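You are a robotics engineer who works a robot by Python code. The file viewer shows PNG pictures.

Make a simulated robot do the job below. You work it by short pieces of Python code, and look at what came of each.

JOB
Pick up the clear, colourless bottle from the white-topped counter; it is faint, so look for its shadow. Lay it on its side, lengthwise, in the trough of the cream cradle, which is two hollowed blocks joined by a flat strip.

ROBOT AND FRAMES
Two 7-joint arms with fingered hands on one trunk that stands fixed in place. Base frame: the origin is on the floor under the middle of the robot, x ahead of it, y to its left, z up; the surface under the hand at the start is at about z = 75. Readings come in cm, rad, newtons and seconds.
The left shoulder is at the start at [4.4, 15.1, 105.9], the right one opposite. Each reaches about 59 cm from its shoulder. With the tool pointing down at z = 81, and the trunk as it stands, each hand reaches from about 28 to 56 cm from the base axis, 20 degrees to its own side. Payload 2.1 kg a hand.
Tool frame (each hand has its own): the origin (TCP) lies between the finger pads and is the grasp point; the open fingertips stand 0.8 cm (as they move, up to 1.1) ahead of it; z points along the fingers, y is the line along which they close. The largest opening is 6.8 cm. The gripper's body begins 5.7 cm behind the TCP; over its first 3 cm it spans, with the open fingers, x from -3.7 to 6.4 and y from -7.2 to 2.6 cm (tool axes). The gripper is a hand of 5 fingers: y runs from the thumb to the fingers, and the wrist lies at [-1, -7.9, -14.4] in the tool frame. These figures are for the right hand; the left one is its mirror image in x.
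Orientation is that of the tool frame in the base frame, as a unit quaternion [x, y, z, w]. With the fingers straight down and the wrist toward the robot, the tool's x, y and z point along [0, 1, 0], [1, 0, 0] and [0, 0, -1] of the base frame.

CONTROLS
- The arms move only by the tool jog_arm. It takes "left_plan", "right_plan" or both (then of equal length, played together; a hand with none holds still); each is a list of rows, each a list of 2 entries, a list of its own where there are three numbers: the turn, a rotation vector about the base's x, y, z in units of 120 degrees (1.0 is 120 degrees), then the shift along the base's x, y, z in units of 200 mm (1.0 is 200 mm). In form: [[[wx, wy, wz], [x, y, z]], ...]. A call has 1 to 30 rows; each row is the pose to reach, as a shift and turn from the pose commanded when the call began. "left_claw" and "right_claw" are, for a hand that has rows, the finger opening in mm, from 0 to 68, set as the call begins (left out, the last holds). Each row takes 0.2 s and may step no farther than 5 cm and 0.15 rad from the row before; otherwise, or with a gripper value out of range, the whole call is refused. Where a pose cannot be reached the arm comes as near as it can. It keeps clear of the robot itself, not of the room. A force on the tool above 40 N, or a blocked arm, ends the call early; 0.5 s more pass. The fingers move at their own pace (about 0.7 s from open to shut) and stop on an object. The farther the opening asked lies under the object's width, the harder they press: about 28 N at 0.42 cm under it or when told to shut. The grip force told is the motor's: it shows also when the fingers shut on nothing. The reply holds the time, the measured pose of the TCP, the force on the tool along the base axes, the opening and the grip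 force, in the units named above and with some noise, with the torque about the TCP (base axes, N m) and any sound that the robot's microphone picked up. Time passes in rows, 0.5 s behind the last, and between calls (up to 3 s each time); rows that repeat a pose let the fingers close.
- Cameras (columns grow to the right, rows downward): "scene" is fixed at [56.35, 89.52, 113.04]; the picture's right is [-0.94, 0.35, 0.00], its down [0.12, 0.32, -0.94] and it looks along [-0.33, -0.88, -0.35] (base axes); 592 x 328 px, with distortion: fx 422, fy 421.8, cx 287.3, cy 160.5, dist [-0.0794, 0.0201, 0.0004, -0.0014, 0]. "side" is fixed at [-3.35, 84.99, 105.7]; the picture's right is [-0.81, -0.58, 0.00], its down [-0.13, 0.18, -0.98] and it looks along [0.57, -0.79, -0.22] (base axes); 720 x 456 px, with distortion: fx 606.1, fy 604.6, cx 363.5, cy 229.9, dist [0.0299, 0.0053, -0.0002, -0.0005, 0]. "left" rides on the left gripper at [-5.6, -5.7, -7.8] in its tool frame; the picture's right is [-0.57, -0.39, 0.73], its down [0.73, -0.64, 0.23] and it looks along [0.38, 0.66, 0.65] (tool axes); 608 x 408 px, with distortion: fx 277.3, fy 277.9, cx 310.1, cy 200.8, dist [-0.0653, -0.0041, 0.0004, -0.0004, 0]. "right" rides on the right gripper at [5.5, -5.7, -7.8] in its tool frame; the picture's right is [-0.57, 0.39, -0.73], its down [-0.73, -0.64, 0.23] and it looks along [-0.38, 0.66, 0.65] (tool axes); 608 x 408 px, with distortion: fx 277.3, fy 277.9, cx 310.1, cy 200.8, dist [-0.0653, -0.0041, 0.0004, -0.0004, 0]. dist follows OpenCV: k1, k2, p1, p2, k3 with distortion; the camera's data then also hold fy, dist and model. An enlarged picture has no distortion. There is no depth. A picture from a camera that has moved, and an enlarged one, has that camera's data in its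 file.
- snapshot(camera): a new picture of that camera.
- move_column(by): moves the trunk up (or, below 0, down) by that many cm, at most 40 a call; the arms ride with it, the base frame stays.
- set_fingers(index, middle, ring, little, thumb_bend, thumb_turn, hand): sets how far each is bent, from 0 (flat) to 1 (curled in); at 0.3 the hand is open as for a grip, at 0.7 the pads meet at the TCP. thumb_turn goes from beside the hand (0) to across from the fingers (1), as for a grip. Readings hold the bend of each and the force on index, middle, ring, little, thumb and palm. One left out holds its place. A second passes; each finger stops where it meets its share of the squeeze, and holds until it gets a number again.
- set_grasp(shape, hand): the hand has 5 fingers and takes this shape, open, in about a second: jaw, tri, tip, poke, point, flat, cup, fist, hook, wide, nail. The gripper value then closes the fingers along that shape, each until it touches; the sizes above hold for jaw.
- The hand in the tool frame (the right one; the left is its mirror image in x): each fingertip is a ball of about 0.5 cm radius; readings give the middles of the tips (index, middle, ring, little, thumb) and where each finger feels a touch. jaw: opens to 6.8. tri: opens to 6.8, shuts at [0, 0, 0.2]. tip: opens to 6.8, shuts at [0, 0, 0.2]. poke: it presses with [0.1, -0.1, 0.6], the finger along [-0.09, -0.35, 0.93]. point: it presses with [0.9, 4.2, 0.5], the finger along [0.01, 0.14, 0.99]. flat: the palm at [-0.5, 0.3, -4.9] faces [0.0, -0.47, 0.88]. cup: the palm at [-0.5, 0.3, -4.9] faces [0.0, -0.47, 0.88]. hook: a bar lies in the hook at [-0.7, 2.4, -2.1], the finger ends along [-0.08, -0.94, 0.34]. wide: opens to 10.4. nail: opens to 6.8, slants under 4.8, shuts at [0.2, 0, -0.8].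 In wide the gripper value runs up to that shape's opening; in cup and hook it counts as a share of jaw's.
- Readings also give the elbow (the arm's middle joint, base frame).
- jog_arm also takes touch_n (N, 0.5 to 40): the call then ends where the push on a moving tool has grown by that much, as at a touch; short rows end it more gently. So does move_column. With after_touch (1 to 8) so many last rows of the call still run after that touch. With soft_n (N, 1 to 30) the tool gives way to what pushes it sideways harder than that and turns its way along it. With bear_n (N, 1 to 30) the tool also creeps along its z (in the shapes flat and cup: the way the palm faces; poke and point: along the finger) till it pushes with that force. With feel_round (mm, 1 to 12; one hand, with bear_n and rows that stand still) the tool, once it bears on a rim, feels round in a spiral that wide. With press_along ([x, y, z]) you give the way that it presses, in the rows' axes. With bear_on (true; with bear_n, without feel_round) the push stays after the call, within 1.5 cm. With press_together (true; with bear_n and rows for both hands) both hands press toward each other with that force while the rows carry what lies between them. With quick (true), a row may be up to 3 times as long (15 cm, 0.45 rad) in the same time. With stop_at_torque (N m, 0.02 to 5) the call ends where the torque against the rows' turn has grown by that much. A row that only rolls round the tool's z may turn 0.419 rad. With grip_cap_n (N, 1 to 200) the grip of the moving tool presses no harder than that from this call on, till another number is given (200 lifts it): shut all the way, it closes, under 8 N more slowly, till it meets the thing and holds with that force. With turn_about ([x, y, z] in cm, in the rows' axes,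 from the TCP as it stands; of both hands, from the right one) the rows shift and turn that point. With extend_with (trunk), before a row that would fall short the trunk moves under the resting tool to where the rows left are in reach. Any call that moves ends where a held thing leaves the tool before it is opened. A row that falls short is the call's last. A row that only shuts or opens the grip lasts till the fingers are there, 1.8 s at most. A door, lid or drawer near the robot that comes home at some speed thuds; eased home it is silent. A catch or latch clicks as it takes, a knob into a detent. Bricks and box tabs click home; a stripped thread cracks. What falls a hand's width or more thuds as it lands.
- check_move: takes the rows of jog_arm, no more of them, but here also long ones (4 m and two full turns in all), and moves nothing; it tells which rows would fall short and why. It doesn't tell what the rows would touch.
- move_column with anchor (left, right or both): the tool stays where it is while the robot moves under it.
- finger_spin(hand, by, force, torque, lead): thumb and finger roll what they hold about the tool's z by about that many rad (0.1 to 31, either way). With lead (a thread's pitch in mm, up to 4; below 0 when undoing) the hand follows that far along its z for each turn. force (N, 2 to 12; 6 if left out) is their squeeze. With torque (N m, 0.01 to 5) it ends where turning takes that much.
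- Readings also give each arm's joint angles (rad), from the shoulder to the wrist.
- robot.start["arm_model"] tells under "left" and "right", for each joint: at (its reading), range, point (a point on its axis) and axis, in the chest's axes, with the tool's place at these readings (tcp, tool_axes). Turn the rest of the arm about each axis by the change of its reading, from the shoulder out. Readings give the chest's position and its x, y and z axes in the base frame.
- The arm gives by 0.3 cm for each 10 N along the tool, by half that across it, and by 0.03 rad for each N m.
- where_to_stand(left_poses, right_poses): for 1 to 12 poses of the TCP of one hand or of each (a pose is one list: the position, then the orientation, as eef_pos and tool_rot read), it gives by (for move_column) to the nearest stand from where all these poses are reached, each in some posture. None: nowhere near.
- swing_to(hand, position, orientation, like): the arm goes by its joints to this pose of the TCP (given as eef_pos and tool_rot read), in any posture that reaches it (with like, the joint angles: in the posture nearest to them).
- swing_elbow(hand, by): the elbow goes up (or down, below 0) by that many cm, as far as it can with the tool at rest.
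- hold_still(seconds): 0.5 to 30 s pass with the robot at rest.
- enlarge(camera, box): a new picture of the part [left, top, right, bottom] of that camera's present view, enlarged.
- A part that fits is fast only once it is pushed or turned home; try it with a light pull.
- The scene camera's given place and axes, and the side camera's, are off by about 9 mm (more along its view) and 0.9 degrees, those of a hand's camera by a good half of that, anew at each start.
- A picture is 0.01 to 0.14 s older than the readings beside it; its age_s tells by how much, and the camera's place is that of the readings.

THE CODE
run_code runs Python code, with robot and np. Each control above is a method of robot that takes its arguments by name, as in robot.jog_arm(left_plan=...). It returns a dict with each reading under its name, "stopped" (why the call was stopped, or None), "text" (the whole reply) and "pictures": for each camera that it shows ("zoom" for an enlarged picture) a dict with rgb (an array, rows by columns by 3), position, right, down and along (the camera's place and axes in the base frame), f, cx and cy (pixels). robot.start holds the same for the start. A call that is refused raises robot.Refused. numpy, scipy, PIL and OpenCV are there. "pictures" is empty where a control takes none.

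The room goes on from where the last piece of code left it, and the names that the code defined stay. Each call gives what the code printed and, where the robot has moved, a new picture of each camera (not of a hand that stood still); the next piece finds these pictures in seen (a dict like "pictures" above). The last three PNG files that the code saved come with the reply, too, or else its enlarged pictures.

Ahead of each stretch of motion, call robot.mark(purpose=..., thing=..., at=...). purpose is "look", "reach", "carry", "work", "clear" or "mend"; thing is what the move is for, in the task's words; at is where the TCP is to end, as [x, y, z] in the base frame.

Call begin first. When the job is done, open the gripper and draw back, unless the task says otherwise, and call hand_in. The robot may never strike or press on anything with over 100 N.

Request:
begin()

```text
The code runs in /workdir/runs/start0.
t: 0.0
left_eef_pos: [30.01, 27.31, 100.57]
left_tool_rot: [0.707, 0.707, 0.0, -0.001]
left_force: [0.0, -0.2, 0.3]
left_moment: [0.0, -0.03, -0.01]
left_grip_width: 6.77
left_gripper_force: 0.0
left_shape: jaw
left_bend: [0.3, 0.3, 0.3, 0.3, 0.3, 0.97]
left_finger forces: [0.1, 0.0, 0.1, 0.1, 0.1, 0.0]
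left_fingertips: [[-0.43, 3.81, 0.21], [0.71, 3.87, 0.32], [1.78, 3.86, 0.04], [2.83, 3.76, -1.33], [-0.01, -3.88, 0.07]]
left_joint angles: [0.36, 1.381, 0.356, 2.208, 1.401, -1.637, 0.56]
left_elbow: [7.34, 36.79, 103.45]
right_eef_pos: [41.46, -2.19, 103.16]
right_tool_rot: [0.707, 0.707, -0.001, 0.0]
right_force: [-0.2, -0.5, 0.0]
right_moment: [0.01, 0.0, 0.0]
right_grip_width: 6.78
right_gripper_force: 0.0
right_shape: jaw
right_bend: [0.3, 0.3, 0.3, 0.3, 0.3, 0.97]
right_finger forces: [0.1, 0.0, 0.0, 0.1, 0.0, 0.0]
right_fingertips: [[0.37, 3.75, 0.23], [-0.74, 3.98, 0.32], [-1.86, 3.92, -0.06], [-2.77, 3.69, -1.19], [-0.03, -3.89, 0.13]]
right_joint angles: [1.63, 0.258, -0.948, 1.583, 0.862, -1.897, 0.984]
right_elbow: [26.1, -18.63, 106.4]
trunk travel left (down, up): [-30.0, 60.4]
chest position: [2.92, 0.14, 106.05]
chest axes: [[0.9937, -0.0004, -0.1118], [0.0002, 1.0, -0.0016], [0.1118, 0.0016, 0.9937]]
at 0 s; pictures: scene, right, left, side
```

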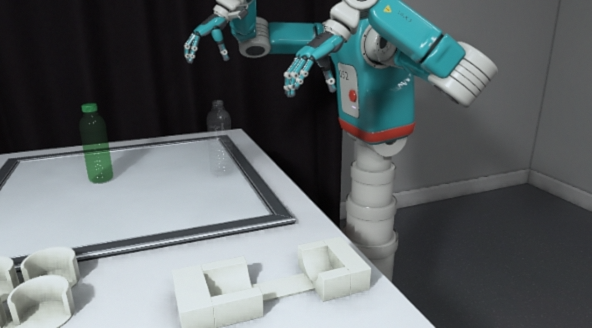

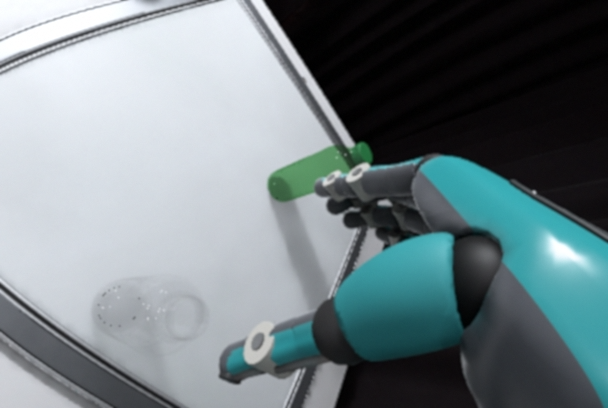

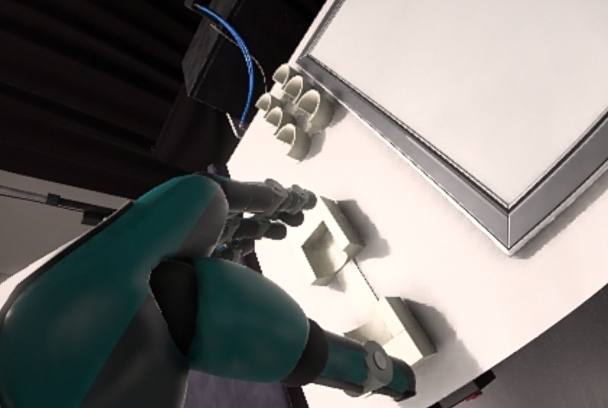

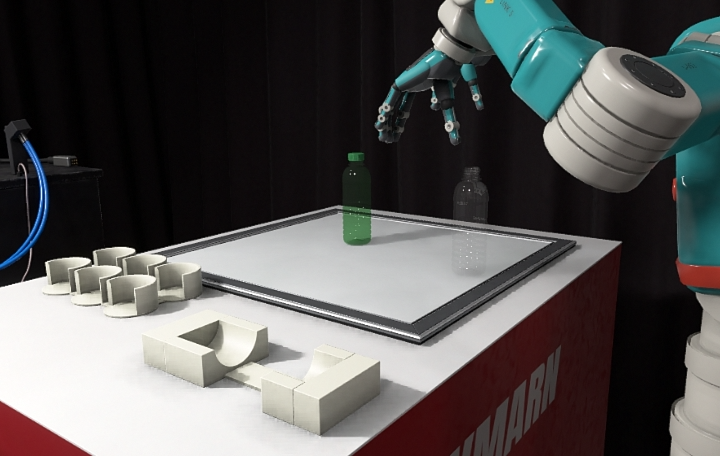

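```python
import numpy as np, cv2
from PIL import Image
S=robot.start
print(S.keys())
for k,v in S['pictures'].items():
    print(k,{a:(b if a!='rgb' else b.shape) for a,b in v.items()})
print(S['arm_model'])
Z={}
Z['side_b']=robot.enlarge(camera='side',box=[410,155,530,290])['pictures']['zoom']
Z['side_c']=robot.enlarge(camera='side',box=[130,290,400,450])['pictures']['zoom']
Z['scene_b']=robot.enlarge(camera='scene',box=[180,90,260,190])['pictures']['zoom']
for k,v in Z.items():
    print(k,{a:(b if a!='rgb' else b.shape) for a,b in v.items()})
```

```text
dict_keys(['stopped', 'text', 't', 'left_eef_pos', 'left_tool_rot', 'left_force', 'left_moment', 'left_grip_width', 'left_gripper_force', 'left_shape', 'left_bend', 'left_finger forces', 'left_fingertips', 'left_joint angles', 'left_elbow', 'right_eef_pos', 'right_tool_rot', 'right_force', 'right_moment', 'right_grip_width', 'right_gripper_force', 'right_shape', 'right_bend', 'right_finger forces', 'right_fingertips', 'right_joint angles', 'right_elbow', 'trunk travel left (down, up)', 'chest position', 'chest axes', 'pictures', 'arm_model'])
scene {'position': array([ 56.35,  89.52, 113.04]), 'right': array([-0.9372,  0.3488,  0.    ]), 'down': array([ 0.1203,  0.3234, -0.9386]), 'along': array([-0.3273, -0.8796, -0.3451]), 'f': 422.0, 'cx': 287.3, 'cy': 160.5, 'fy': 421.8, 'dist': array([-0.0794,  0.0201,  0.0004, -0.0014,  0.    ]), 'model': 'radial', 'age_s': 0.045, 'rgb': (328, 592, 3)}
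right {'position': array([ 35.75,   3.22, 111.1 ]), 'right': array([ 0.3873, -0.5659,  0.728 ]), 'down': array([-0.6399, -0.7333, -0.2297]), 'along': array([ 0.6637, -0.3769, -0.6461]), 'f': 277.3, 'cx': 310.1, 'cy': 200.8, 'fy': 277.9, 'dist': array([-0.0653, -0.0041,  0.0004, -0.0004,  0.    ]), 'model': 'radial', 'age_s': 0.051, 'rgb': (408, 608, 3)}
left {'position': array([ 24.34,  21.95, 108.53]), 'right': array([-0.3879, -0.566 , -0.7275]), 'down': array([-0.6405,  0.733 , -0.2288]), 'along': array([ 0.6628,  0.3772, -0.6468]), 'f': 277.3, 'cx': 310.1, 'cy': 200.8, 'fy': 277.9, 'dist': array([-0.0653, -0.0041,  0.0004, -0.0004,  0.    ]), 'model': 'radial', 'age_s': 0.054, 'rgb': (408, 608, 3)}
side {'position': array([ -3.35,  84.99, 105.7 ]), 'right': array([-0.8128, -0.5825,  0.    ]), 'down': array([-0.1286,  0.1795, -0.9753]), 'along': array([ 0.5682, -0.7927, -0.2208]), 'f': 606.1, 'cx': 363.5, 'cy': 229.9, 'fy': 604.6, 'dist': array([ 0.0299,  0.0053, -0.0002, -0.0005,  0.    ]), 'model': 'radial', 'age_s': 0.051, 'rgb': (456, 720, 3)}
{'left': {'at': [0.35901, 1.38038, 0.3564, 2.20767, 1.40063, -1.63729, 0.56077], 'range': [[-1.15192, 2.96706], [-0.40143, 2.56563], [-2.56563, 2.56563], [0.03491, 2.51327], [-2.86234, 2.86234], [-2.00713, 2.00713], [-3.00197, 3.00197]], 'point': [[1.55, 9.0, 0.0], [1.55, 14.91, 0.01], [1.98, 21.35, -1.14], [4.92, 36.53, -2.16], [9.85, 35.2, 2.53], [17.62, 27.91, 11.16], [21.41, 27.92, 7.18]], 'axis': [[0.0002, -1.0, -0.0016], [0.9347, -0.0004, 0.3554], [-0.0671, -0.9822, 0.1753], [0.6532, -0.176, -0.7364], [-0.5664, 0.5318, -0.6295], [-0.3846, -0.8462, -0.3688], [-0.6896, -0.0022, 0.7242]], 'slides': [False, False, False, False, False, False, False], 'tcp': [27.14, 26.96, -2.22], 'tool_axes': [[-0.0006, 1.0, 0.0025], [0.9934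, 0.0003, 0.1149], [0.1149, 0.0025, -0.9934]]}, 'right': {'at': [1.62979, 0.25796, -0.94806, 1.58354, 0.86149, -1.89787, 0.98419], 'range': [[-1.15192, 2.96706], [-0.40143, 2.56563], [-2.56563, 2.56563], [0.03491, 2.51327], [-2.86234, 2.86234], [-2.00713, 2.00713], [-3.00197, 3.00197]], 'point': [[1.55, -9.34, -0.03], [1.55, -15.26, -0.04], [7.87, -16.93, 0.36], [23.06, -18.83, 2.8], [26.53, -14.38, 6.82], [28.68, -3.58, 14.99], [32.48, -3.57, 11.0]], 'axis': [[0.0002, -1.0, -0.0016], [0.0633, 0.0016, -0.998], [0.965, -0.255, 0.0608], [-0.1997, -0.5653, 0.8003], [0.1574, 0.7876, 0.5957], [0.6037, -0.5541, 0.5731], [0.6894, 0.002, -0.7243]], 'slides': [False, False, False, False, False, False, False], 'tcp': [38.2, -2.55, 1.61], 'tool_axes': [[-0.0009, 1.0, 0.0019], [0.9934, 0.0007, 0.1147], [0.1147, 0.002, -0.9934]]}}
side_b {'position': array([ -3.35,  84.99, 105.7 ]), 'right': array([-0.8128, -0.5825,  0.    ]), 'down': array([-0.1286,  0.1795, -0.9753]), 'along': array([ 0.5682, -0.7927, -0.2208]), 'f': 2045.1, 'cx': 1.1, 'cy': 253.1, 'age_s': 0.051, 'rgb': (456, 720, 3)}
side_c {'position': array([ -3.35,  84.99, 105.7 ]), 'right': array([-0.8128, -0.5825,  0.    ]), 'down': array([-0.1286,  0.1795, -0.9753]), 'along': array([ 0.5682, -0.7927, -0.2208]), 'f': 1623.8, 'cx': 622.1, 'cy': -146.7, 'age_s': 0.051, 'rgb': (456, 720, 3)}
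scene_b {'position': array([ 56.35,  89.52, 113.04]), 'right': array([-0.9372,  0.3488,  0.    ]), 'down': array([ 0.1203,  0.3234, -0.9386]), 'along': array([-0.3273, -0.8796, -0.3451]), 'f': 1376.6, 'cx': 516.5, 'cy': 231.6, 'age_s': 0.045, 'rgb': (328, 592, 3)}
at 0 s; pictures: 002_zoom.png, 003_zoom.png, 004_zoom.png
```

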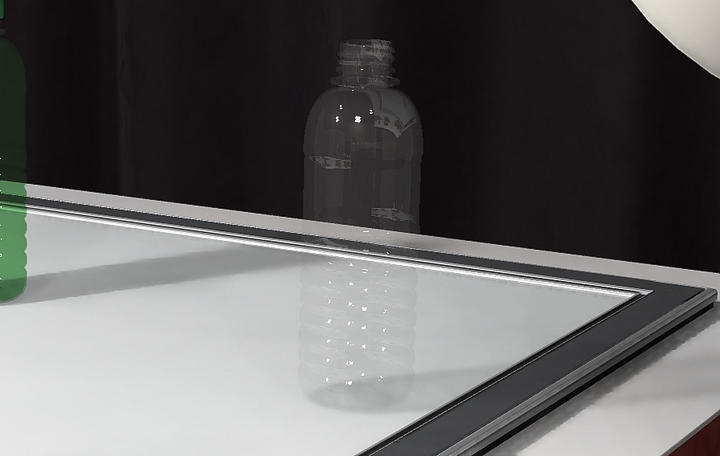

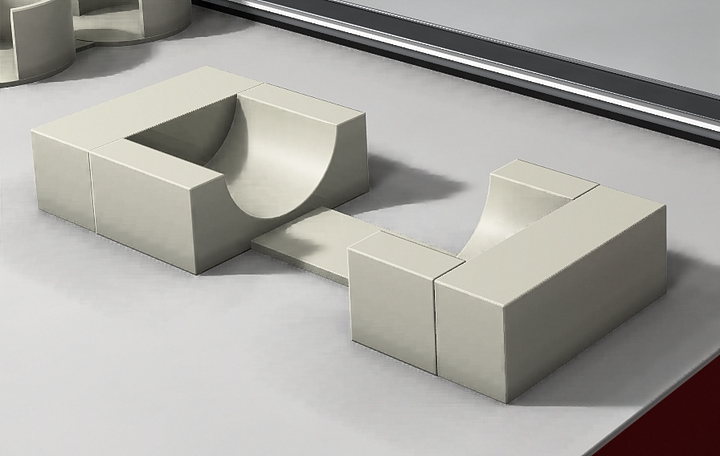

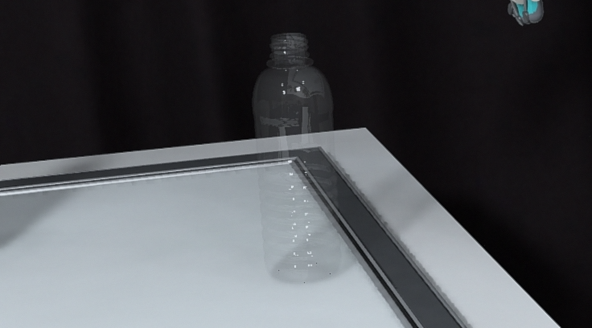

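```python
Z['scene_c']=robot.enlarge(camera='scene',box=[165,225,380,328])['pictures']['zoom']
Z['left_c']=robot.enlarge(camera='left',box=[280,180,460,400])['pictures']['zoom']
Z['right_b']=robot.enlarge(camera='right',box=[70,255,230,370])['pictures']['zoom']
for k,v in Z.items():
    print(k,{a:(b if a!='rgb' else b.shape) for a,b in v.items() if a in('f','cx','cy','rgb')})
```

```text
side_b {'f': 2045.1, 'cx': 1.1, 'cy': 253.1, 'rgb': (456, 720, 3)}
side_c {'f': 1623.8, 'cx': 622.1, 'cy': -146.7, 'rgb': (456, 720, 3)}
scene_b {'f': 1376.6, 'cx': 516.5, 'cy': 231.6, 'rgb': (328, 592, 3)}
scene_c {'f': 1142.6, 'cx': 336.4, 'cy': -154.3, 'rgb': (328, 592, 3)}
left_c {'f': 486.7, 'cx': 190.7, 'cy': 37.2, 'rgb': (410, 608, 3)}
right_b {'f': 860.2, 'cx': 840.6, 'cy': -169.0, 'rgb': (410, 608, 3)}
at 0 s; pictures: 005_zoom.png, 006_zoom.png, 007_zoom.png
```

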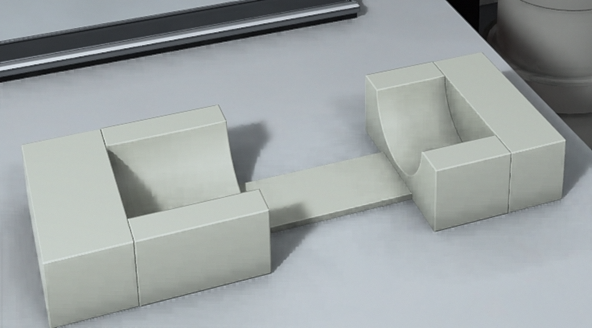

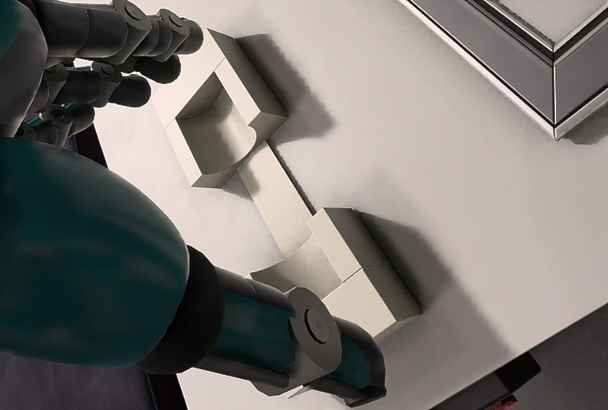

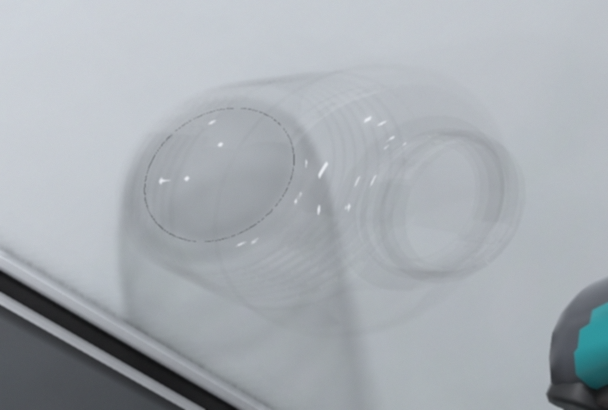

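```python
from scipy.spatial.transform import Rotation as R
from scipy.optimize import least_squares
def ray(p,u,v):
    if 'dist' in p and p.get('dist') is not None:
        K=np.array([[p['f'],0,p['cx']],[0,p.get('fy',p['f']),p['cy']],[0,0,1]])
        x,y=cv2.undistortPoints(np.array([[[u,v]]],float),K,np.array(p['dist']))[0,0]
    else:
        x=(u-p['cx'])/p['f'];y=(v-p['cy'])/p['f']
    d=x*np.array(p['right'])+y*np.array(p['down'])+np.array(p['along'])
    return np.array(p['position'],float),d/np.linalg.norm(d)
def proj(p,X):
    X=np.atleast_2d(X)-np.array(p['position'])
    c=np.stack([X@p['right'],X@p['down'],X@p['along']],1)
    K=np.array([[p['f'],0,p['cx']],[0,p.get('fy',p['f']),p['cy']],[0,0,1]])
    d=np.array(p['dist']) if p.get('dist') is not None else np.zeros(5)
    return cv2.projectPoints(c,np.zeros(3),np.zeros(3),K,d)[0][:,0]
def tri(obs):
    A=np.zeros((3,3));b=np.zeros(3);rs=[]
    for p,u,v in obs:
        o,d=ray(p,u,v);M=np.eye(3)-np.outer(d,d);A+=M;b+=M@o;rs.append((o,M))
    X=np.linalg.solve(A,b)
    return X.round(2),[round(float(np.linalg.norm(M@(X-o))),2) for o,M in rs]
def onz(p,u,v,z):
    o,d=ray(p,u,v);return (o+d*(z-o[2])/d[2])
OBS={
'mouth':[('side_b',366,43),('scene_b',289,37),('right_b',463,205)],
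'base':[('side_b',355,390),('scene_b',304,268),('right_b',220,175)],
'A_out_p_top':[('side_c',31,131),('scene_c',43,264)],
'A_out_m_top':[('side_c',206,66),('scene_c',22,146),('left_c',207,29)],
'A_in_m_top':[('side_c',365,112),('scene_c',219,105),('left_c',264,112)],
'A_in_p_top':[('side_c',190,190),('scene_c',268,208),('left_c',191,186)],
'A_in_p_bot':[('side_c',197,274),('scene_c',271,272)],
'B_in_p_top':[('side_c',348,248),('scene_c',436,171)],
'B_in_m_top':[('side_c',517,159),('scene_c',365,75),('left_c',325,208)],
'B_out_m_top':[('side_c',666,205),('scene_c',481,52),('left_c',397,320)],
'B_out_p_top':[('side_c',504,305),('scene_c',565,139)],
'B_out_p_bot':[('side_c',506,403),('scene_c',562,199)],
'B_in_p_bot':[('side_c',352,341),('scene_c',434,231)],
'B_out_m_bot':[('side_c',667,292),('left_c',422,312)],
}
for k,o in OBS.items():
    print(k,tri([(Z[a],u,v) for a,u,v in o]))
import os
print(os.listdir('.'))
```

```text
mouth (array([38.9 , -3.85, 93.54]), [0.47, 0.83, 0.47])
base (array([38.82, -3.76, 76.4 ]), [0.48, 0.81, 0.49])
A_out_p_top (array([54.24, 47.45, 79.11]), [0.1, 0.1])
A_out_m_top (array([54.23, 37.69, 78.77]), [0.47, 0.17, 0.37])
A_in_m_top (array([43.87, 37.56, 78.78]), [0.6, 0.17, 0.51])
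A_in_p_top (array([44.  , 47.14, 78.89]), [0.37, 0.04, 0.36])
A_in_p_bot (array([44.01, 47.46, 75.63]), [0.1, 0.1])
B_in_p_top (array([35.57, 47.49, 79.18]), [0.11, 0.11])
B_in_m_top (array([35.37, 37.59, 78.84]), [0.54, 0.15, 0.48])
B_out_m_top (array([28.13, 37.6 , 78.87]), [0.48, 0.18, 0.42])
B_out_p_top (array([28.38, 47.47, 79.24]), [0.08, 0.08])
B_out_p_bot (array([28.33, 47.54, 75.67]), [0.11, 0.11])
B_in_p_bot (array([35.55, 47.48, 75.59]), [0.07, 0.07])
B_out_m_bot (array([28.12, 37.54, 75.47]), [0.37, 0.37])
['now.json', '.link', '.new', '.mark', '.shown', 'printed.txt', 'pics']
at 0 s; pictures: none, as the robot has not moved
```

```python
def tool2base(r,h,p):
    return np.array(r[h+'_eef_pos'])+R.from_quat(r[h+'_tool_rot']).apply(p)
Z['side_h']=robot.enlarge(camera='side',box=[360,50,510,160])['pictures']['zoom']
Z['scene_h']=robot.enlarge(camera='scene',box=[175,10,350,110])['pictures']['zoom']
from PIL import ImageDraw
def show(p,pts,name,sc=2):
    im=Image.fromarray(p['rgb']);im=im.resize((im.width*sc,im.height*sc),Image.LANCZOS)
    d=ImageDraw.Draw(im)
    if len(pts):
      for u,v in proj(p,np.array(pts,float)):
        u=(u+.5)*sc-.5;v=(v+.5)*sc-.5
        d.ellipse([u-3,v-3,u+3,v+3],outline=(255,0,0))
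    im.save(name)
tips=[tool2base(S,h,t) for h in('left','right') for t in S[h+'_fingertips']]
show(Z['side_h'],tips,'a.png');show(Z['scene_h'],tips,'b.png')
print(np.round(tips,2))
for k in('side_h','scene_h'):print(proj(Z[k],np.array(tips)).round(1))
```

```text
[[ 33.82  26.88 100.35]
 [ 33.88  28.02 100.25]
 [ 33.87  29.09 100.53]
 [ 33.77  30.14 101.9 ]
 [ 26.13  27.3  100.51]
 [ 45.21  -1.82 102.92]
 [ 45.44  -2.93 102.84]
 [ 45.38  -4.05 103.22]
 [ 45.15  -4.96 104.35]
 [ 37.57  -2.22 103.04]]
[[197.4 378.6]
 [172.5 385.3]
 [150.8 377.3]
 [131.9 326.8]
 [445.  387.5]
 [351.4 250.7]
 [360.2 252.2]
 [375.7 241.7]
 [392.8 212. ]
 [538.4 250.8]]
[[361.7 266.3]
 [368.5 272.7]
 [376.4 270.9]
 [386.2 245.7]
 [506.6 254.8]
 [ 45.1 159.3]
 [ 39.3 159. ]
 [ 37.5 151.2]
 [ 37.8 132.1]
 [160.7 152.3]]
at 0 s; pictures: a.png, b.png
```

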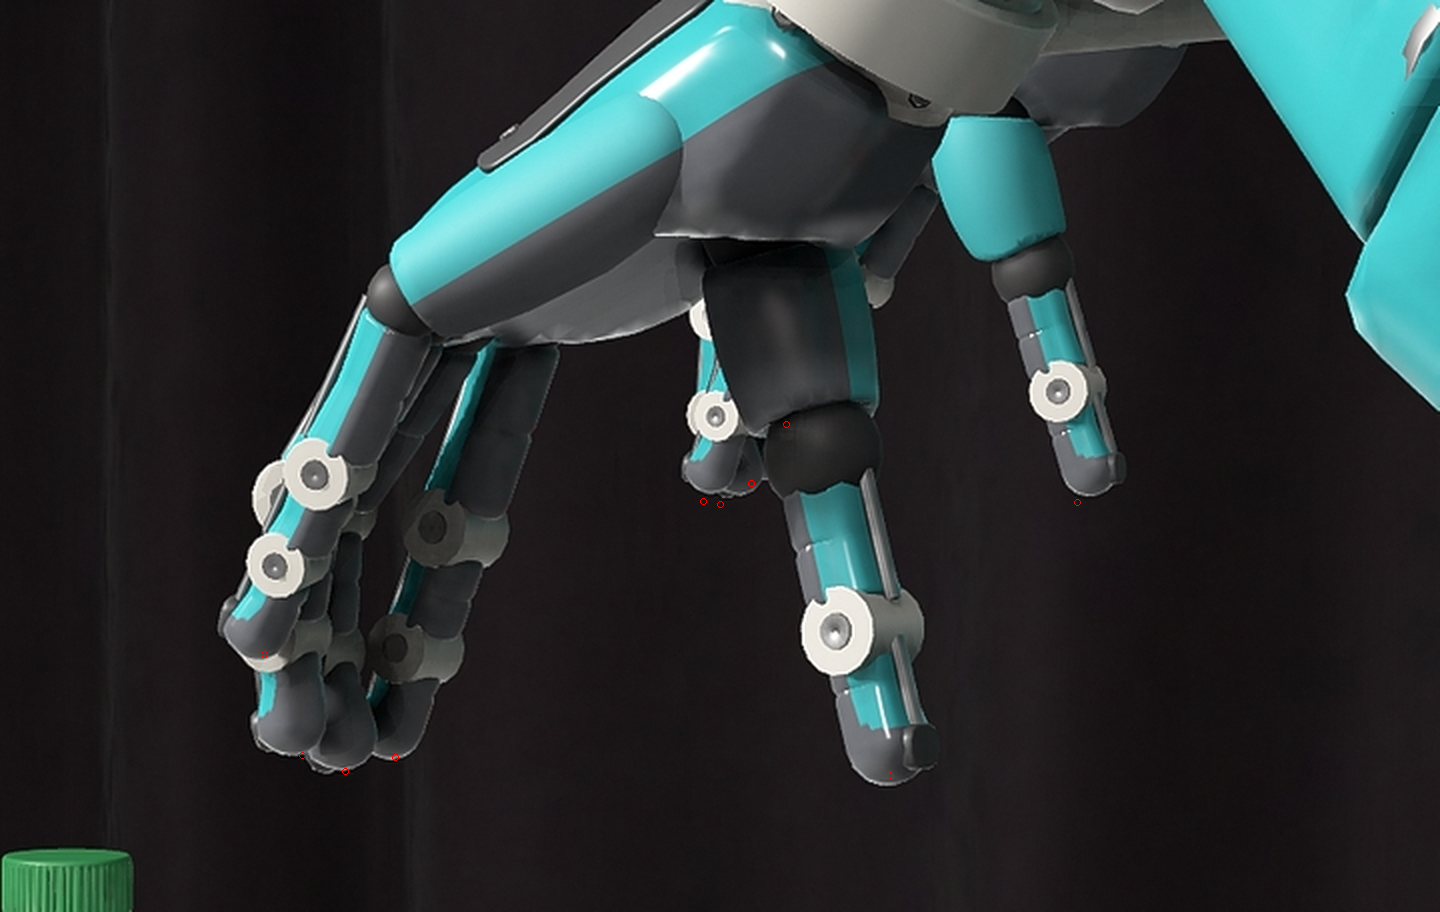

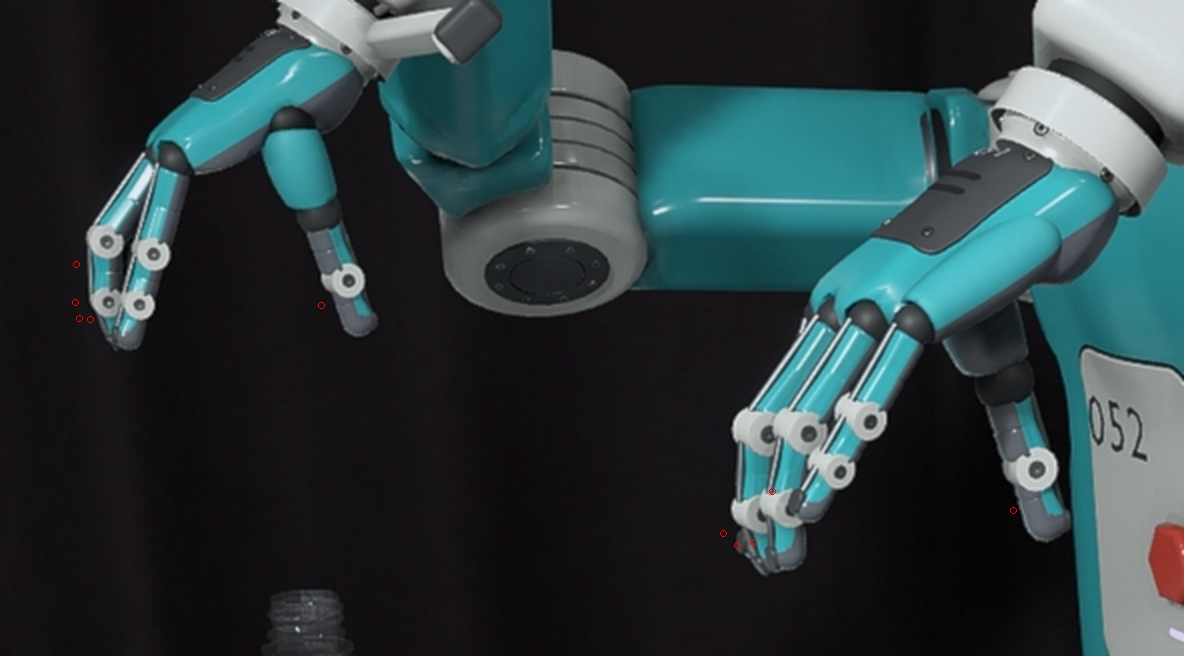

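```python
Z['side_k']=robot.enlarge(camera='side',box=[370,290,470,355])['pictures']['zoom']
Z['scene_k']=robot.enlarge(camera='scene',box=[240,195,320,240])['pictures']['zoom']
Z['left_k']=robot.enlarge(camera='left',box=[460,185,560,265])['pictures']['zoom']
for k in ('side_k','scene_k','left_k'): show(Z[k],[],k+'.png',1)
```

```text
at 0 s; pictures: side_k.png, scene_k.png, left_k.png
```

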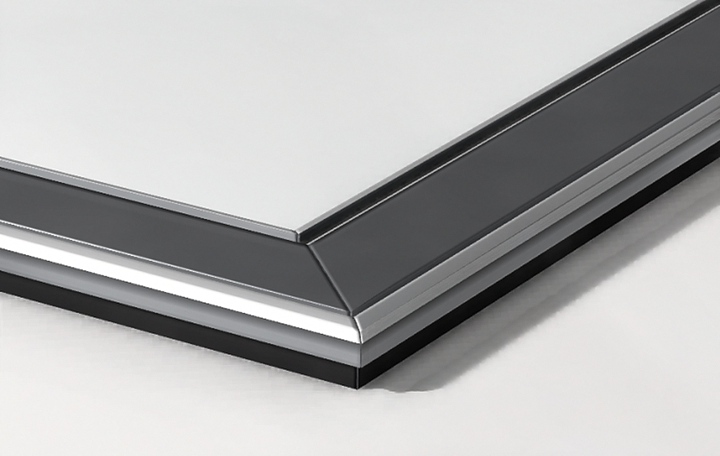

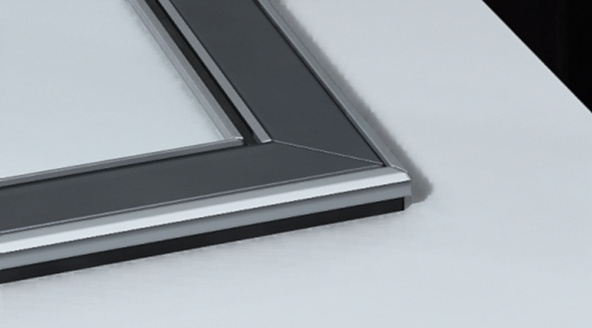

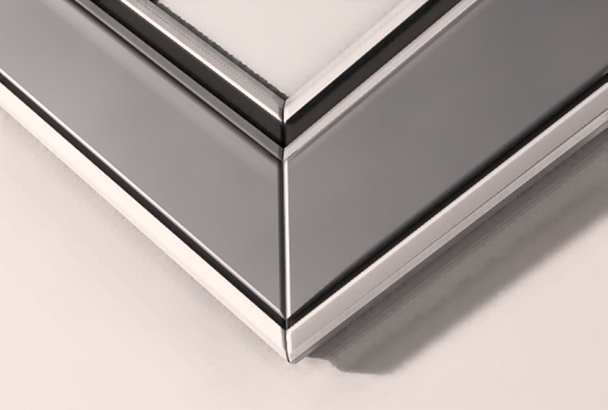

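```python
Z['side_g']=robot.enlarge(camera='side',box=[300,145,420,255])['pictures']['zoom']
Z['scene_g']=robot.enlarge(camera='scene',box=[40,95,150,190])['pictures']['zoom']
Z['right_g']=robot.enlarge(camera='right',box=[250,125,400,235])['pictures']['zoom']
for k in ('side_g','scene_g','right_g'): show(Z[k],[],k+'.png',1)
```

```text
at 0 s; pictures: side_g.png, scene_g.png, right_g.png
```

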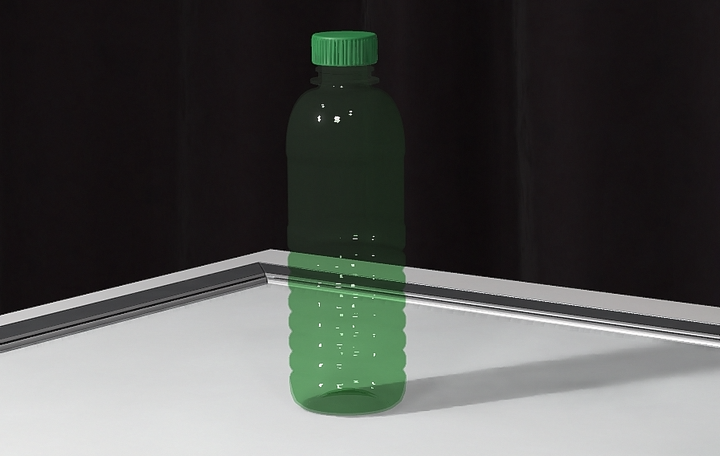

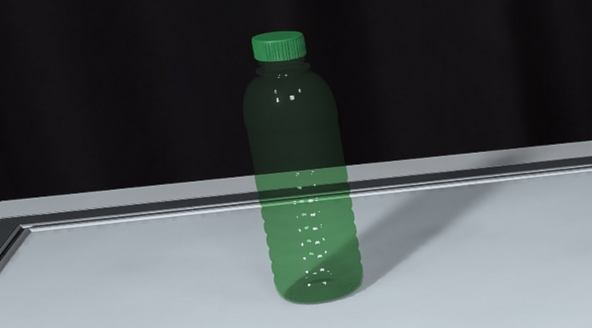

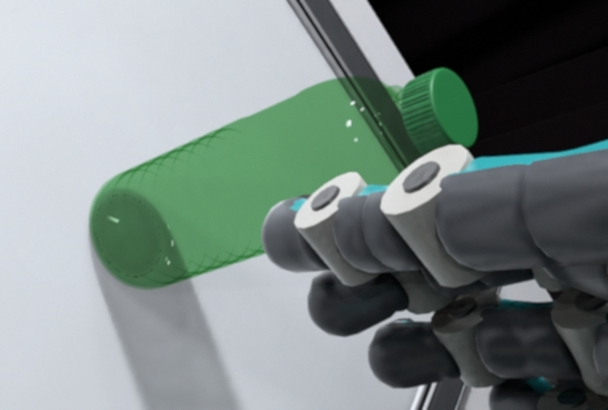

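```python
OBS['k_miter_out']=[('side_k',354,316),('scene_k',385,165),('left_k',286,320)]
OBS['k_bot']=[('side_k',358,388),('scene_k',405,209)]
OBS['k_in']=[('side_k',298,233),('scene_k',240,138),('left_k',286,100)]
OBS['g_top']=[('side_g',344,35),('scene_g',277.5,37),('right_g',454,108)]
OBS['g_base']=[('side_g',348,402),('scene_g',320,289),('right_g',132,233)]
ANC=[('side_h',398/2,731/2,tips[0]),('side_h',343/2,740/2,tips[1]),('side_h',293/2,724/2,tips[2]),('side_h',257/2,628/2,tips[3]),('side_h',884/2,747/2,tips[4]),
('side_h',707/2,470/2,tips[5]),('side_h',1087/2,470/2,tips[9]),
('scene_h',359/2,319/2,tips[9]),('scene_h',126/2,334/2,tips[5]),('scene_h',1044/2,521/2,tips[4]),('scene_h',808/2,504/2,tips[3]),('scene_h',787/2,552/2,tips[2]),
('right_g',298,234,tips[5]),('right_g',340,303,tips[6]),('right_g',400,355,tips[7]),
('left_c',188,37,tips[0]),('left_c',166,68,tips[1]),('left_c',136,91,tips[2])]
cams=['side','scene','left','right']
def corr(p,c):
    q=dict(p);Rr=R.from_rotvec(c[3:])
    q['position']=np.array(p['position'])+c[:3]
    for a in('right','down','along'): q[a]=Rr.apply(p[a])
    return q
names=list(OBS)
X0=np.array([tri([(Z[a],u,v) for a,u,v in OBS[k]])[0] for k in names])
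def res(x,verbose=False):
    C={c:x[6*i:6*i+6] for i,c in enumerate(cams)};X=x[24:].reshape(-1,3);r=[]
    P={k:corr(Z[k],C[k.split('_')[0]]) for k in Z}
    for c in cams:
        s=1 if c in('side','scene') else .55
        r+=list(C[c][:3]/(0.6*s))+list(C[c][3:]/(0.01*s))
    for k,Xi in zip(names,X):
        for a,u,v in OBS[k]:
            e=(proj(P[a],Xi)[0]-[u,v]);sg=4 if k in('base','mouth','g_base') else 1.5
            r+=list(e/sg)
            if verbose:print(k,a,e.round(1))
    for a,u,v,Xi in ANC:
        e=proj(P[a],Xi)[0]-[u,v]
        sg=0.15*P[a]['f']/np.linalg.norm(Xi-P[a]['position'])
        r+=list(e/sg)
        if verbose:print('anc',a,e.round(1),round(sg,1))
    D=dict(zip(names,X))
    for grp in ([k for k in names if k.endswith('_top') and k[0] in 'AB'],[k for k in names if k.endswith('_bot')],['base','g_base']):
        z=np.array([D[k][2] for k in grp]);r+=list((z-z.mean())/0.05)
    r+=list((D['mouth']-D['base'])[:2]/0.05)+list((D['g_top']-D['g_base'])[:2]/0.05)
    return np.array(r)
sol=least_squares(res,np.r_[np.zeros(24),X0.ravel()],loss='soft_l1')
res(sol.x,True)
CC={c:sol.x[6*i:6*i+6] for i,c in enumerate(cams)}
print({k:v.round(3) for k,v in CC.items()})
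D=dict(zip(names,sol.x[24:].reshape(-1,3)))
for k in D:print(k,D[k].round(2))
```

```text
mouth side_b [ 0.5 -0.5]
mouth scene_b [ 0.2 -0.7]
mouth right_b [-0.8 -0.2]
base side_b [0.6 3. ]
base scene_b [0.7 0.8]
base right_b [ 2.1 -0.2]
A_out_p_top side_c [-0.4 -0.2]
A_out_p_top scene_c [ 0.2 -0.5]
A_out_m_top side_c [-0.1  0.5]
A_out_m_top scene_c [ 0.  -0.6]
A_out_m_top left_c [-0.5 -0.1]
A_in_m_top side_c [0.6 1.5]
A_in_m_top scene_c [-0.2 -0.4]
A_in_m_top left_c [-2.8 -0.5]
A_in_p_top side_c [ 0.2 -0.9]
A_in_p_top scene_c [0.  1.8]
A_in_p_top left_c [0.9 0.3]
A_in_p_bot side_c [0.1 0.4]
A_in_p_bot scene_c [-0.2 -0. ]
B_in_p_top side_c [-0.1  0.1]
B_in_p_top scene_c [-0.  -0.3]
B_in_m_top side_c [0.6 0.4]
B_in_m_top scene_c [0.6 0. ]
B_in_m_top left_c [-1.5 -1.4]
B_out_m_top side_c [ 0.  -0.2]
B_out_m_top scene_c [ 0.8 -0. ]
B_out_m_top left_c [-0.1 -0.5]
B_out_p_top side_c [0.2 0. ]
B_out_p_top scene_c [-0.2  0.7]
B_out_p_bot side_c [0.1 0.5]
B_out_p_bot scene_c [-0.4 -0.1]
B_in_p_bot side_c [ 0.  -0.9]
B_in_p_bot scene_c [0.5 0.5]
B_out_m_bot side_c [-0.8  0.2]
B_out_m_bot left_c [1.5 0.1]
k_miter_out side_k [-0.3  0. ]
k_miter_out scene_k [2.1 0.1]
k_miter_out left_k [ 0.  -0.9]
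k_bot side_k [-0.2 -0.1]
k_bot scene_k [ 0.2 -0.4]
k_in side_k [ 0.2 -0.4]
k_in scene_k [-6.7  0.2]
k_in left_k [0.3 1.7]
g_top side_g [-0.4 -0. ]
g_top scene_g [-0.2 -0.9]
g_top right_g [-0.4  0.2]
g_base side_g [-0.4 -2.2]
g_base scene_g [ 1.2 -1.2]
g_base right_g [-0.2  1.4]
anc side_h [-2.8 -0.9] 5.5
anc side_h [-0.6  1.4] 5.6
anc side_h [2.2 1.4] 5.6
anc side_h [ 0.5 -1.4] 5.7
anc side_h [ 2.3 -2.6] 5.8
anc side_h [2.7 2.1] 3.8
anc side_h [0.4 0.3] 3.9
anc scene_h [-1.9  1.1] 2.1
anc scene_h [0.6 1.5] 2.2
anc scene_h [-0.4 -1. ] 2.9
anc scene_h [-1.6 -0.4] 3.1
anc scene_h [-0.7  0.5] 3.1
anc right_g [-2.   6.4] 11.8
anc right_g [ 2.8 -9.1] 11.2
anc right_g [ 7.9 -3.7] 11.0
anc left_c [-2.2  1. ] 5.6
anc left_c [-1.2 -0.4] 5.4
anc left_c [0.8 1.8] 5.2
{'side': array([-0.251, -0.618, -0.252,  0.007, -0.006,  0.007]), 'scene': array([ 0.373,  0.545,  0.147, -0.007, -0.007,  0.008]), 'left': array([ 0.728, -0.031,  0.122, -0.001, -0.006, -0.004]), 'right': array([ 0.294, -0.169, -0.326, -0.001,  0.004, -0.001])}
mouth [39.47 -4.24 93.42]
base [39.47 -4.24 76.06]
A_out_p_top [55.15 46.86 78.71]
A_out_m_top [55.16 37.38 78.73]
A_in_m_top [44.72 37.31 78.74]
A_in_p_top [44.79 46.84 78.74]
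A_in_p_bot [44.76 46.83 75.12]
B_in_p_top [36.13 46.86 78.73]
B_in_m_top [36.13 37.31 78.73]
B_out_m_top [28.81 37.34 78.72]
B_out_p_top [28.84 46.83 78.74]
B_out_p_bot [28.82 46.89 75.13]
B_in_p_bot [36.14 46.88 75.1 ]
B_out_m_bot [28.78 37.39 75.12]
k_miter_out [32.08 24.11 76.21]
k_bot [31.74 24.51 75.09]
k_in [35.2  20.88 76.01]
g_top [ 67.26 -10.47  93.73]
g_base [ 67.27 -10.47  76.05]
at 0 s; pictures: none, as the robot has not moved
```

```python
P={k:corr(Z[k],CC[k.split('_')[0]]) for k in Z}
zt=78.73
for n,(k,u,v) in {'A wall -y':('side_c',237,94),'A wall +y':('side_c',124,138),'A lip in -y':('side_c',336,124),'A lip in +y':('side_c',223,175),
 'B wall -y':('side_c',573,199),'B wall +y':('side_c',465,261),'B lip -y':('side_c',490,173),'B lip +y':('side_c',381,231),
 'sA wall -y':('scene_c',106,146),'sA wall +y':('scene_c',127,218),'sB wall -y':('scene_c',444,75),'sB wall +y':('scene_c',496,136),'sB lip -y':('scene_c',376,90),'sB lip +y':('scene_c',422,152)}.items():
    print(n,onz(P[k],u,v,zt).round(2))
def onx(p,u,v,x):
    o,d=ray(p,u,v);return o+d*(x-o[0])/d[0]
for u,v in [(223,175),(230,198),(245,213),(265,218),(290,210),(315,188),(330,160),(336,124)]:
    print('arc',onx(P['side_c'],u,v,44.75).round(2))
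for u,v in[(251,241),(251,250),(322,207)]: print('strip',onx(P['side_c'],u,v,44.75).round(2))
# bottle profile
B0=np.array([39.47,-4.24,76.05])
def prof(p,u,v,B):
    o,d=ray(p,u,v);t=((B-o)[:2]@d[:2])/(d[:2]@d[:2]);X=o+t*d
    return round(float(np.linalg.norm((X-B)[:2])),2),round(float(X[2]),2)
for u,v in [(303,155),(423,155),(303,200),(421,200),(305,125),(420,125),(315,100),(410,100),(330,80),(400,80),(339,55),(394,55),(299,370),(414,370),(301,290),(417,290)]:
    print((u,v),prof(P['side_b'],u,v,B0))
G0=np.array([67.27,-10.47,76.05])
for u,v in [(286,155),(405,155),(288,200),(405,200),(288,280),(407,280),(289,380),(407,380)]:
    print('g',(u,v),prof(P['side_g'],u,v,G0))
im=Z['side_b']['rgb'][20:430,270:460].astype(float)
a=np.clip((im-10)*4,0,255); b=np.clip((im-170)*5,0,255)
Image.fromarray(np.hstack([a,b]).astype(np.uint8)).resize((760,820),Image.LANCZOS).save('a.png')
```

```text
A wall -y [51.18 38.95 78.73]
A wall +y [51.18 45.09 78.73]
A lip in -y [44.94 38.88 78.73]
A lip in +y [44.8  45.2  78.73]
B wall -y [32.01 38.98 78.73]
B wall +y [32.03 45.19 78.73]
B lip -y [36.19 38.97 78.73]
B lip +y [36.13 45.18 78.73]
sA wall -y [51.11 38.99 78.73]
sA wall +y [51.13 45.09 78.73]
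sB wall -y [31.98 38.9  78.73]
sB wall +y [31.99 45.27 78.73]
sB lip -y [36.17 38.98 78.73]
sB lip +y [36.15 45.2  78.73]
arc [44.75 45.24 78.76]
arc [44.75 44.97 77.67]
arc [44.75 44.27 76.75]
arc [44.75 43.25 76.13]
arc [44.75 41.89 75.96]
arc [44.75 40.44 76.41]
arc [44.75 39.51 77.34]
arc [44.75 39.06 78.83]
strip [44.75 44.05 75.43]
strip [44.75 44.08 75.04]
strip [44.75 40.11 75.41]
(303, 155) (2.86, 87.95)
(423, 155) (2.82, 88.08)
(303, 200) (2.81, 85.73)
(421, 200) (2.81, 85.88)
(305, 125) (2.8, 89.42)
(420, 125) (2.63, 89.52)
(315, 100) (2.36, 90.64)
(410, 100) (2.12, 90.71)
(330, 80) (1.67, 91.61)
(400, 80) (1.62, 91.66)
(339, 55) (1.28, 92.81)
(394, 55) (1.3, 92.85)
(299, 370) (2.8, 77.15)
(414, 370) (2.78, 77.39)
(301, 290) (2.8, 81.23)
(417, 290) (2.78, 81.42)
g (286, 155) (2.8, 88.08)
g (405, 155) (2.85, 88.02)
g (288, 200) (2.74, 85.92)
g (405, 200) (2.84, 85.86)
g (288, 280) (2.81, 82.03)
g (407, 280) (2.91, 81.97)
g (289, 380) (2.84, 77.09)
g (407, 380) (2.88, 77.02)
at 0 s; pictures: a.png
```

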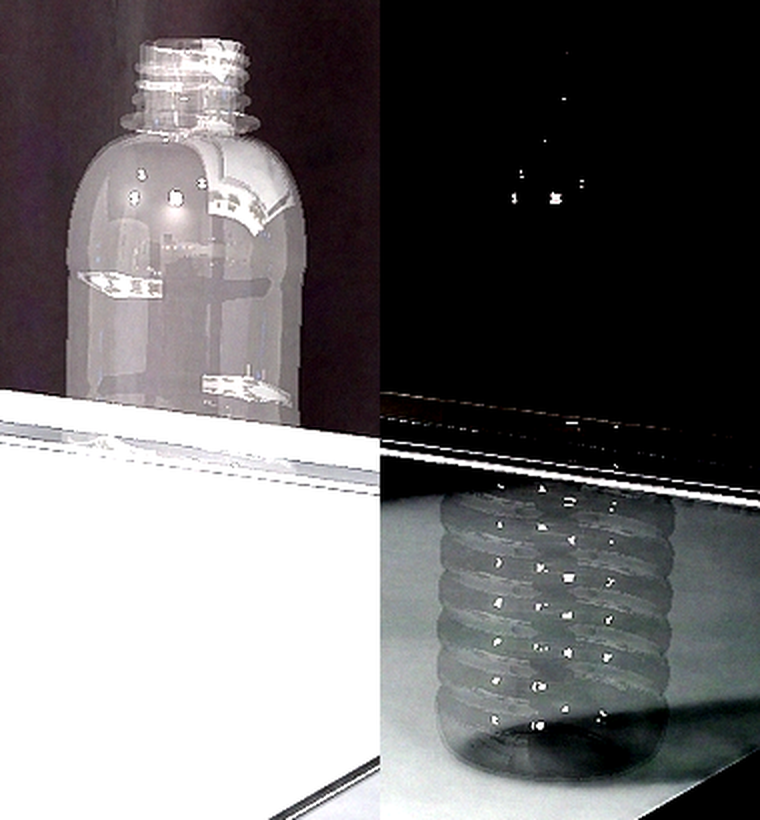

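```python
def Rpick(a,pitch=0):
    a=np.radians(a);z=np.array([np.cos(a),np.sin(a),0]);x=np.array([0,0,-1.]);y=np.cross(z,x)
    return R.from_matrix(np.c_[x,y,z])*R.from_rotvec([0,np.radians(pitch),0])
def Rplace(t,pitch=0):
    return R.from_rotvec([np.radians(t),0,0])*R.from_matrix(np.c_[[-1,0,0],[0,1,0],[0,0,-1]])*R.from_rotvec([0,np.radians(pitch),0])
p0=np.array(S['left_eef_pos']);R0=R.from_quat(S['left_tool_rot'])
def row(p,Rr,pc,Rc):
    return [((Rr*Rc.inv()).as_rotvec()/np.radians(120)).tolist(),((np.array(p)-pc)/20).tolist()]
G=np.array([39.47,-4.24,84.7]);PL=np.array([41.5,42.08,78.5])
for a in(-40,-60,-80):
  for t in (0,15):
    Rp=Rpick(a);zz=Rp.apply([0,0,1])
    poses=[(G-8*zz,Rp),(G,Rp),(G+[0,0,4],Rp),(PL+[0,0,8],Rplace(t)),(PL,Rplace(t))]
    r=robot.check_move(left_plan=[row(p,q,p0,R0) for p,q in poses])
    print(a,t,r['text'])
print(r.keys())
print(robot.where_to_stand(left_poses=[list(G)+list(Rpick(-60).as_quat()),list(PL)+list(Rplace(0).as_quat())])['text'])
```

```text
-40 0 left hand would fall short: row 1, 2, 3 (row 1: joint 4 at its end (1 is at the shoulder); short by 21.9 cm and 1.239 rad; the last pose is in reach with the trunk moved by -15.0 cm; with extend_with the robot looks for a place from which the rows are in reach)
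left fingertips at the last pose, as now bent (base frame): [[41.7, 45.8, 78.4], [40.6, 45.9, 78.3], [39.5, 45.9, 78.6], [38.5, 45.7, 79.9], [41.3, 38.1, 78.5]]
-40 15 left hand would fall short: row 1, 2, 3 (row 1: joint 4 at its end (1 is at the shoulder); short by 21.9 cm and 1.239 rad; another posture of the arm reaches the last pose; with extend_with the robot looks for a place from which the rows are in reach)
left fingertips at the last pose, as now bent (base frame): [[41.7, 45.7, 79.4], [40.6, 45.8, 79.3], [39.5, 45.8, 79.6], [38.5, 45.2, 80.8], [41.3, 38.3, 77.5]]
-60 0 every row is in reach
left fingertips at the last pose, as now bent (base frame): [[41.7, 45.8, 78.4], [40.6, 45.9, 78.3], [39.5, 45.9, 78.6], [38.5, 45.7, 79.9], [41.3, 38.1, 78.5]]
-60 15 every row is in reach
left fingertips at the last pose, as now bent (base frame): [[41.7, 45.7, 79.4], [40.6, 45.8, 79.3], [39.5, 45.8, 79.6], [38.5, 45.2, 80.8], [41.3, 38.3, 77.5]]
-80 0 left hand would fall short: row 5 (row 5: the arm is stretched; short by 1.0 cm and 0.0 rad; the last pose is in reach with the trunk moved by -15.0 cm; with extend_with the robot looks for a place from which the rows are in reach)
left fingertips at the last pose, as now bent (base frame): [[41.7, 45.8, 78.4], [40.6, 45.9, 78.3], [39.5, 45.9, 78.6], [38.5, 45.7, 79.9], [41.3, 38.1, 78.5]]
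-80 15 every row is in reach
left fingertips at the last pose, as now bent (base frame): [[41.7, 45.7, 79.4], [40.6, 45.8, 79.3], [39.5, 45.8, 79.6], [38.5, 45.2, 80.8], [41.3, 38.3, 77.5]]
dict_keys(['stopped', 'text', 'every row is in reach', 'left fingertips at the last pose, as now bent (base frame)', 'pictures'])
by: -20.0
at 0 s; pictures: scene, side
```

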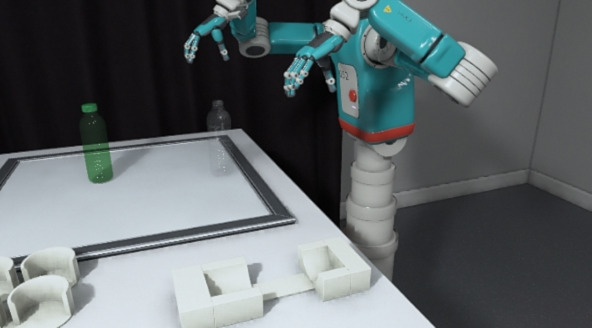

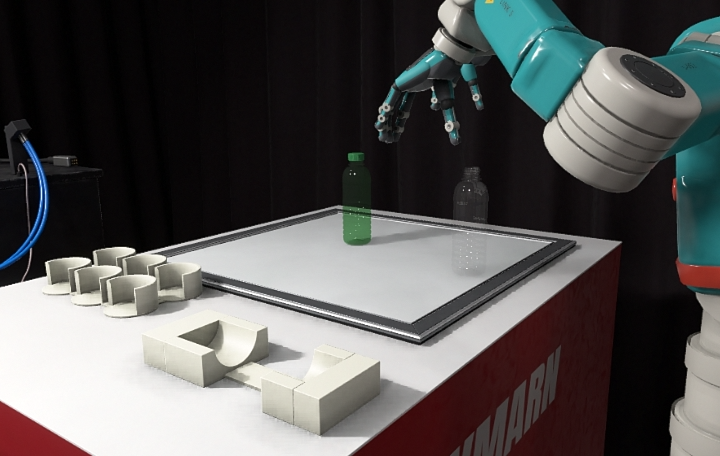

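```python
AM=S['arm_model']['left']
def fk(q,r=S):
    cp=np.array(r['chest position']);CA=np.array(r['chest axes']).T
    T=np.eye(4);pts=[]
    for i in range(7):
        pt=np.array(AM['point'][i]);ax=np.array(AM['axis'][i]);ax=ax/np.linalg.norm(ax)
        pts.append(T[:3,:3]@pt+T[:3,3])
        M=R.from_rotvec(ax*(q[i]-AM['at'][i])).as_matrix();Ti=np.eye(4);Ti[:3,:3]=M;Ti[:3,3]=pt-M@pt
        T=T@Ti
    p=cp+CA@(T[:3,:3]@np.array(AM['tcp'])+T[:3,3])
    Rm=CA@T[:3,:3]@np.array(AM['tool_axes']).T
    return p,R.from_matrix(Rm),cp+np.array(pts)@CA.T
q0=np.array(S['left_joint angles'])
p,Rr,pts=fk(q0);print(p.round(2),Rr.as_quat().round(3),pts.round(1))
lo,hi=np.array(AM['range']).T
def ik(p,Rr,q,ez=None,r=S):
    def f(x):
        pp,RR,pts=fk(x,r)
        e=np.r_[(pp-p),30*(RR*Rr.inv()).as_rotvec(),0.05*(x-q)]
        if ez is not None:e=np.r_[e,0.05*(pts[3][2]-ez)]
        return e
    s=least_squares(f,np.clip(q,lo+1e-3,hi-1e-3),bounds=(lo,hi));return s.x,np.linalg.norm(s.fun[:6])
from scipy.spatial.transform import Slerp
def chain(poses,q,n=8):
    pc,Rc,_=fk(q)
    for p,Rr in poses:
        sl=Slerp([0,1],R.concatenate([Rc,Rr]))
        for s in np.linspace(0,1,n+1)[1:]:
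            q,e=ik(pc+(p-pc)*s,sl(s),q)
        pts=fk(q)[2]
        print(np.round(p,1),'q',q.round(2),'err',round(e,2),'elbow',pts[3].round(1),'wrist',pts[5].round(1),'d',np.linalg.norm(pts[5]-pts[1]).round(1))
        pc,Rc=p,Rr
for a in(-55,-65,-75,-85):
    print(a);Rp=Rpick(a);zz=Rp.apply([0,0,1])
    chain([(G-8*zz,Rp),(G,Rp),(G+[0,0,4],Rp),(PL+[0,0,8],Rplace(10)),(PL,Rplace(10))],q0)
```

```text
[ 29.65  27.08 100.79] [0.707 0.707 0.002 0.001] [[  4.5   9.1 105.9]
 [  4.5  15.  105.9]
 [  4.8  21.5 104.7]
 [  7.6  36.7 103.3]
 [ 13.   35.3 107.4]
 [ 21.7  28.1 115.1]
 [ 25.   28.1 110.8]]
-55
[34.9  2.3 84.7] q [-0.19  0.01 -0.26  1.96  0.56 -0.12  0.95] err 0.0 elbow [ 0.5 14.6 84.2] wrist [20.1  9.6 83.7] d 27.7
[39.5 -4.2 84.7] q [ 0.03 -0.26 -0.29  1.64  0.44 -0.09  0.87] err 0.0 elbow [ 5.3  8.8 84.8] wrist [24.7  3.  83.7] d 32.4
[39.5 -4.2 88.7] q [ 0.   -0.38 -0.23  1.82  0.35 -0.29  0.84] err 0.0 elbow [ 4.8  6.3 85.7] wrist [24.7  3.  87.7] d 29.8
[41.5 42.1 86.5] q [ 1.05  0.38  0.21  0.86 -0.7  -1.48  1.08] err 0.0 elbow [22.2 23.6 96.1] wrist [40.5 31.8 99.3] d 40.3
[41.5 42.1 78.5] q [ 1.17  0.39  0.15  0.25 -0.78 -1.11  1.44] err 0.02 elbow [23.2 23.7 98.2] wrist [40.5 31.8 91.3] d 42.3
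-65
[36.1  3.  84.7] q [-0.03  0.27 -0.34  1.88  1.02 -0.12  0.76] err 0.0 elbow [ 3.9 20.1 84.5] wrist [22.8 12.7 83.7] d 28.9
[39.5 -4.2 84.7] q [ 0.13 -0.06 -0.37  1.63  0.84 -0.16  0.69] err 0.0 elbow [ 7.3 12.8 84.2] wrist [26.2  5.4 83.7] d 32.5
[39.5 -4.2 88.7] q [ 0.09 -0.23 -0.24  1.81  0.65 -0.41  0.73] err 0.0 elbow [ 6.5  9.5 84.7] wrist [26.2  5.4 87.7] d 29.9
[41.5 42.1 86.5] q [ 1.04  0.41  0.13  0.86 -0.62 -1.5   1.11] err 0.0 elbow [22.  24.1 96.1] wrist [40.5 31.8 99.3] d 40.3
[41.5 42.1 78.5] q [ 1.17  0.4   0.06  0.25 -0.7  -1.12  1.45] err 0.02 elbow [23.2 23.7 98.2] wrist [40.5 31.8 91.3] d 42.3
-75
[37.4  3.5 84.7] q [ 0.05  0.08 -0.06  1.75  1.48 -0.6   0.2 ] err 0.0 elbow [ 5.8 16.7 84. ] wrist [26.  15.3 83.7] d 30.9
[39.5 -4.2 84.7] q [ 0.17 -0.11 -0.21  1.58  1.29 -0.46  0.2 ] err 0.0 elbow [ 8.3 12.  84.4] wrist [28.1  7.6 83.7] d 33.2
[39.5 -4.2 88.7] q [ 0.17 -0.19 -0.16  1.76  0.96 -0.6   0.5 ] err 0.0 elbow [ 8.2 10.5 84.7] wrist [28.1  7.6 87.7] d 30.7
[41.5 42.1 86.5] q [ 1.04  0.46  0.04  0.86 -0.52 -1.53  1.15] err 0.0 elbow [21.7 24.7 96.2] wrist [40.5 31.8 99.3] d 40.3
[41.5 42.1 78.5] q [ 1.17  0.41 -0.04  0.25 -0.61 -1.12  1.46] err 0.02 elbow [23.2 23.7 98.2] wrist [40.5 31.8 91.3] d 42.3
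-85
[38.8  3.7 84.7] q [ 0.22  0.13 -0.04  1.55  1.62 -0.81  0.11] err 0.0 elbow [ 9.3 17.7 84.6] wrist [29.6 17.4 83.7] d 33.6
[39.5 -4.2 84.7] q [ 0.27 -0.06 -0.19  1.47  1.45 -0.65  0.12] err 0.0 elbow [10.4 13.4 84.8] wrist [30.3  9.4 83.7] d 34.5
[39.5 -4.2 88.7] q [ 0.28 -0.04 -0.21  1.66  1.22 -0.67  0.44] err 0.0 elbow [10.7 13.6 84.8] wrist [30.3  9.4 87.7] d 32.1
[41.5 42.1 86.5] q [ 1.05  0.54 -0.17  0.86 -0.32 -1.57  1.24] err 0.0 elbow [21.2 26.  96.7] wrist [40.5 31.8 99.3] d 40.3
[41.5 42.1 78.5] q [ 1.17  0.44 -0.25  0.25 -0.41 -1.14  1.49] err 0.02 elbow [23.2 23.8 98.2] wrist [40.5 31.8 91.3] d 42.3
at 0 s; pictures: none, as the robot has not moved
```

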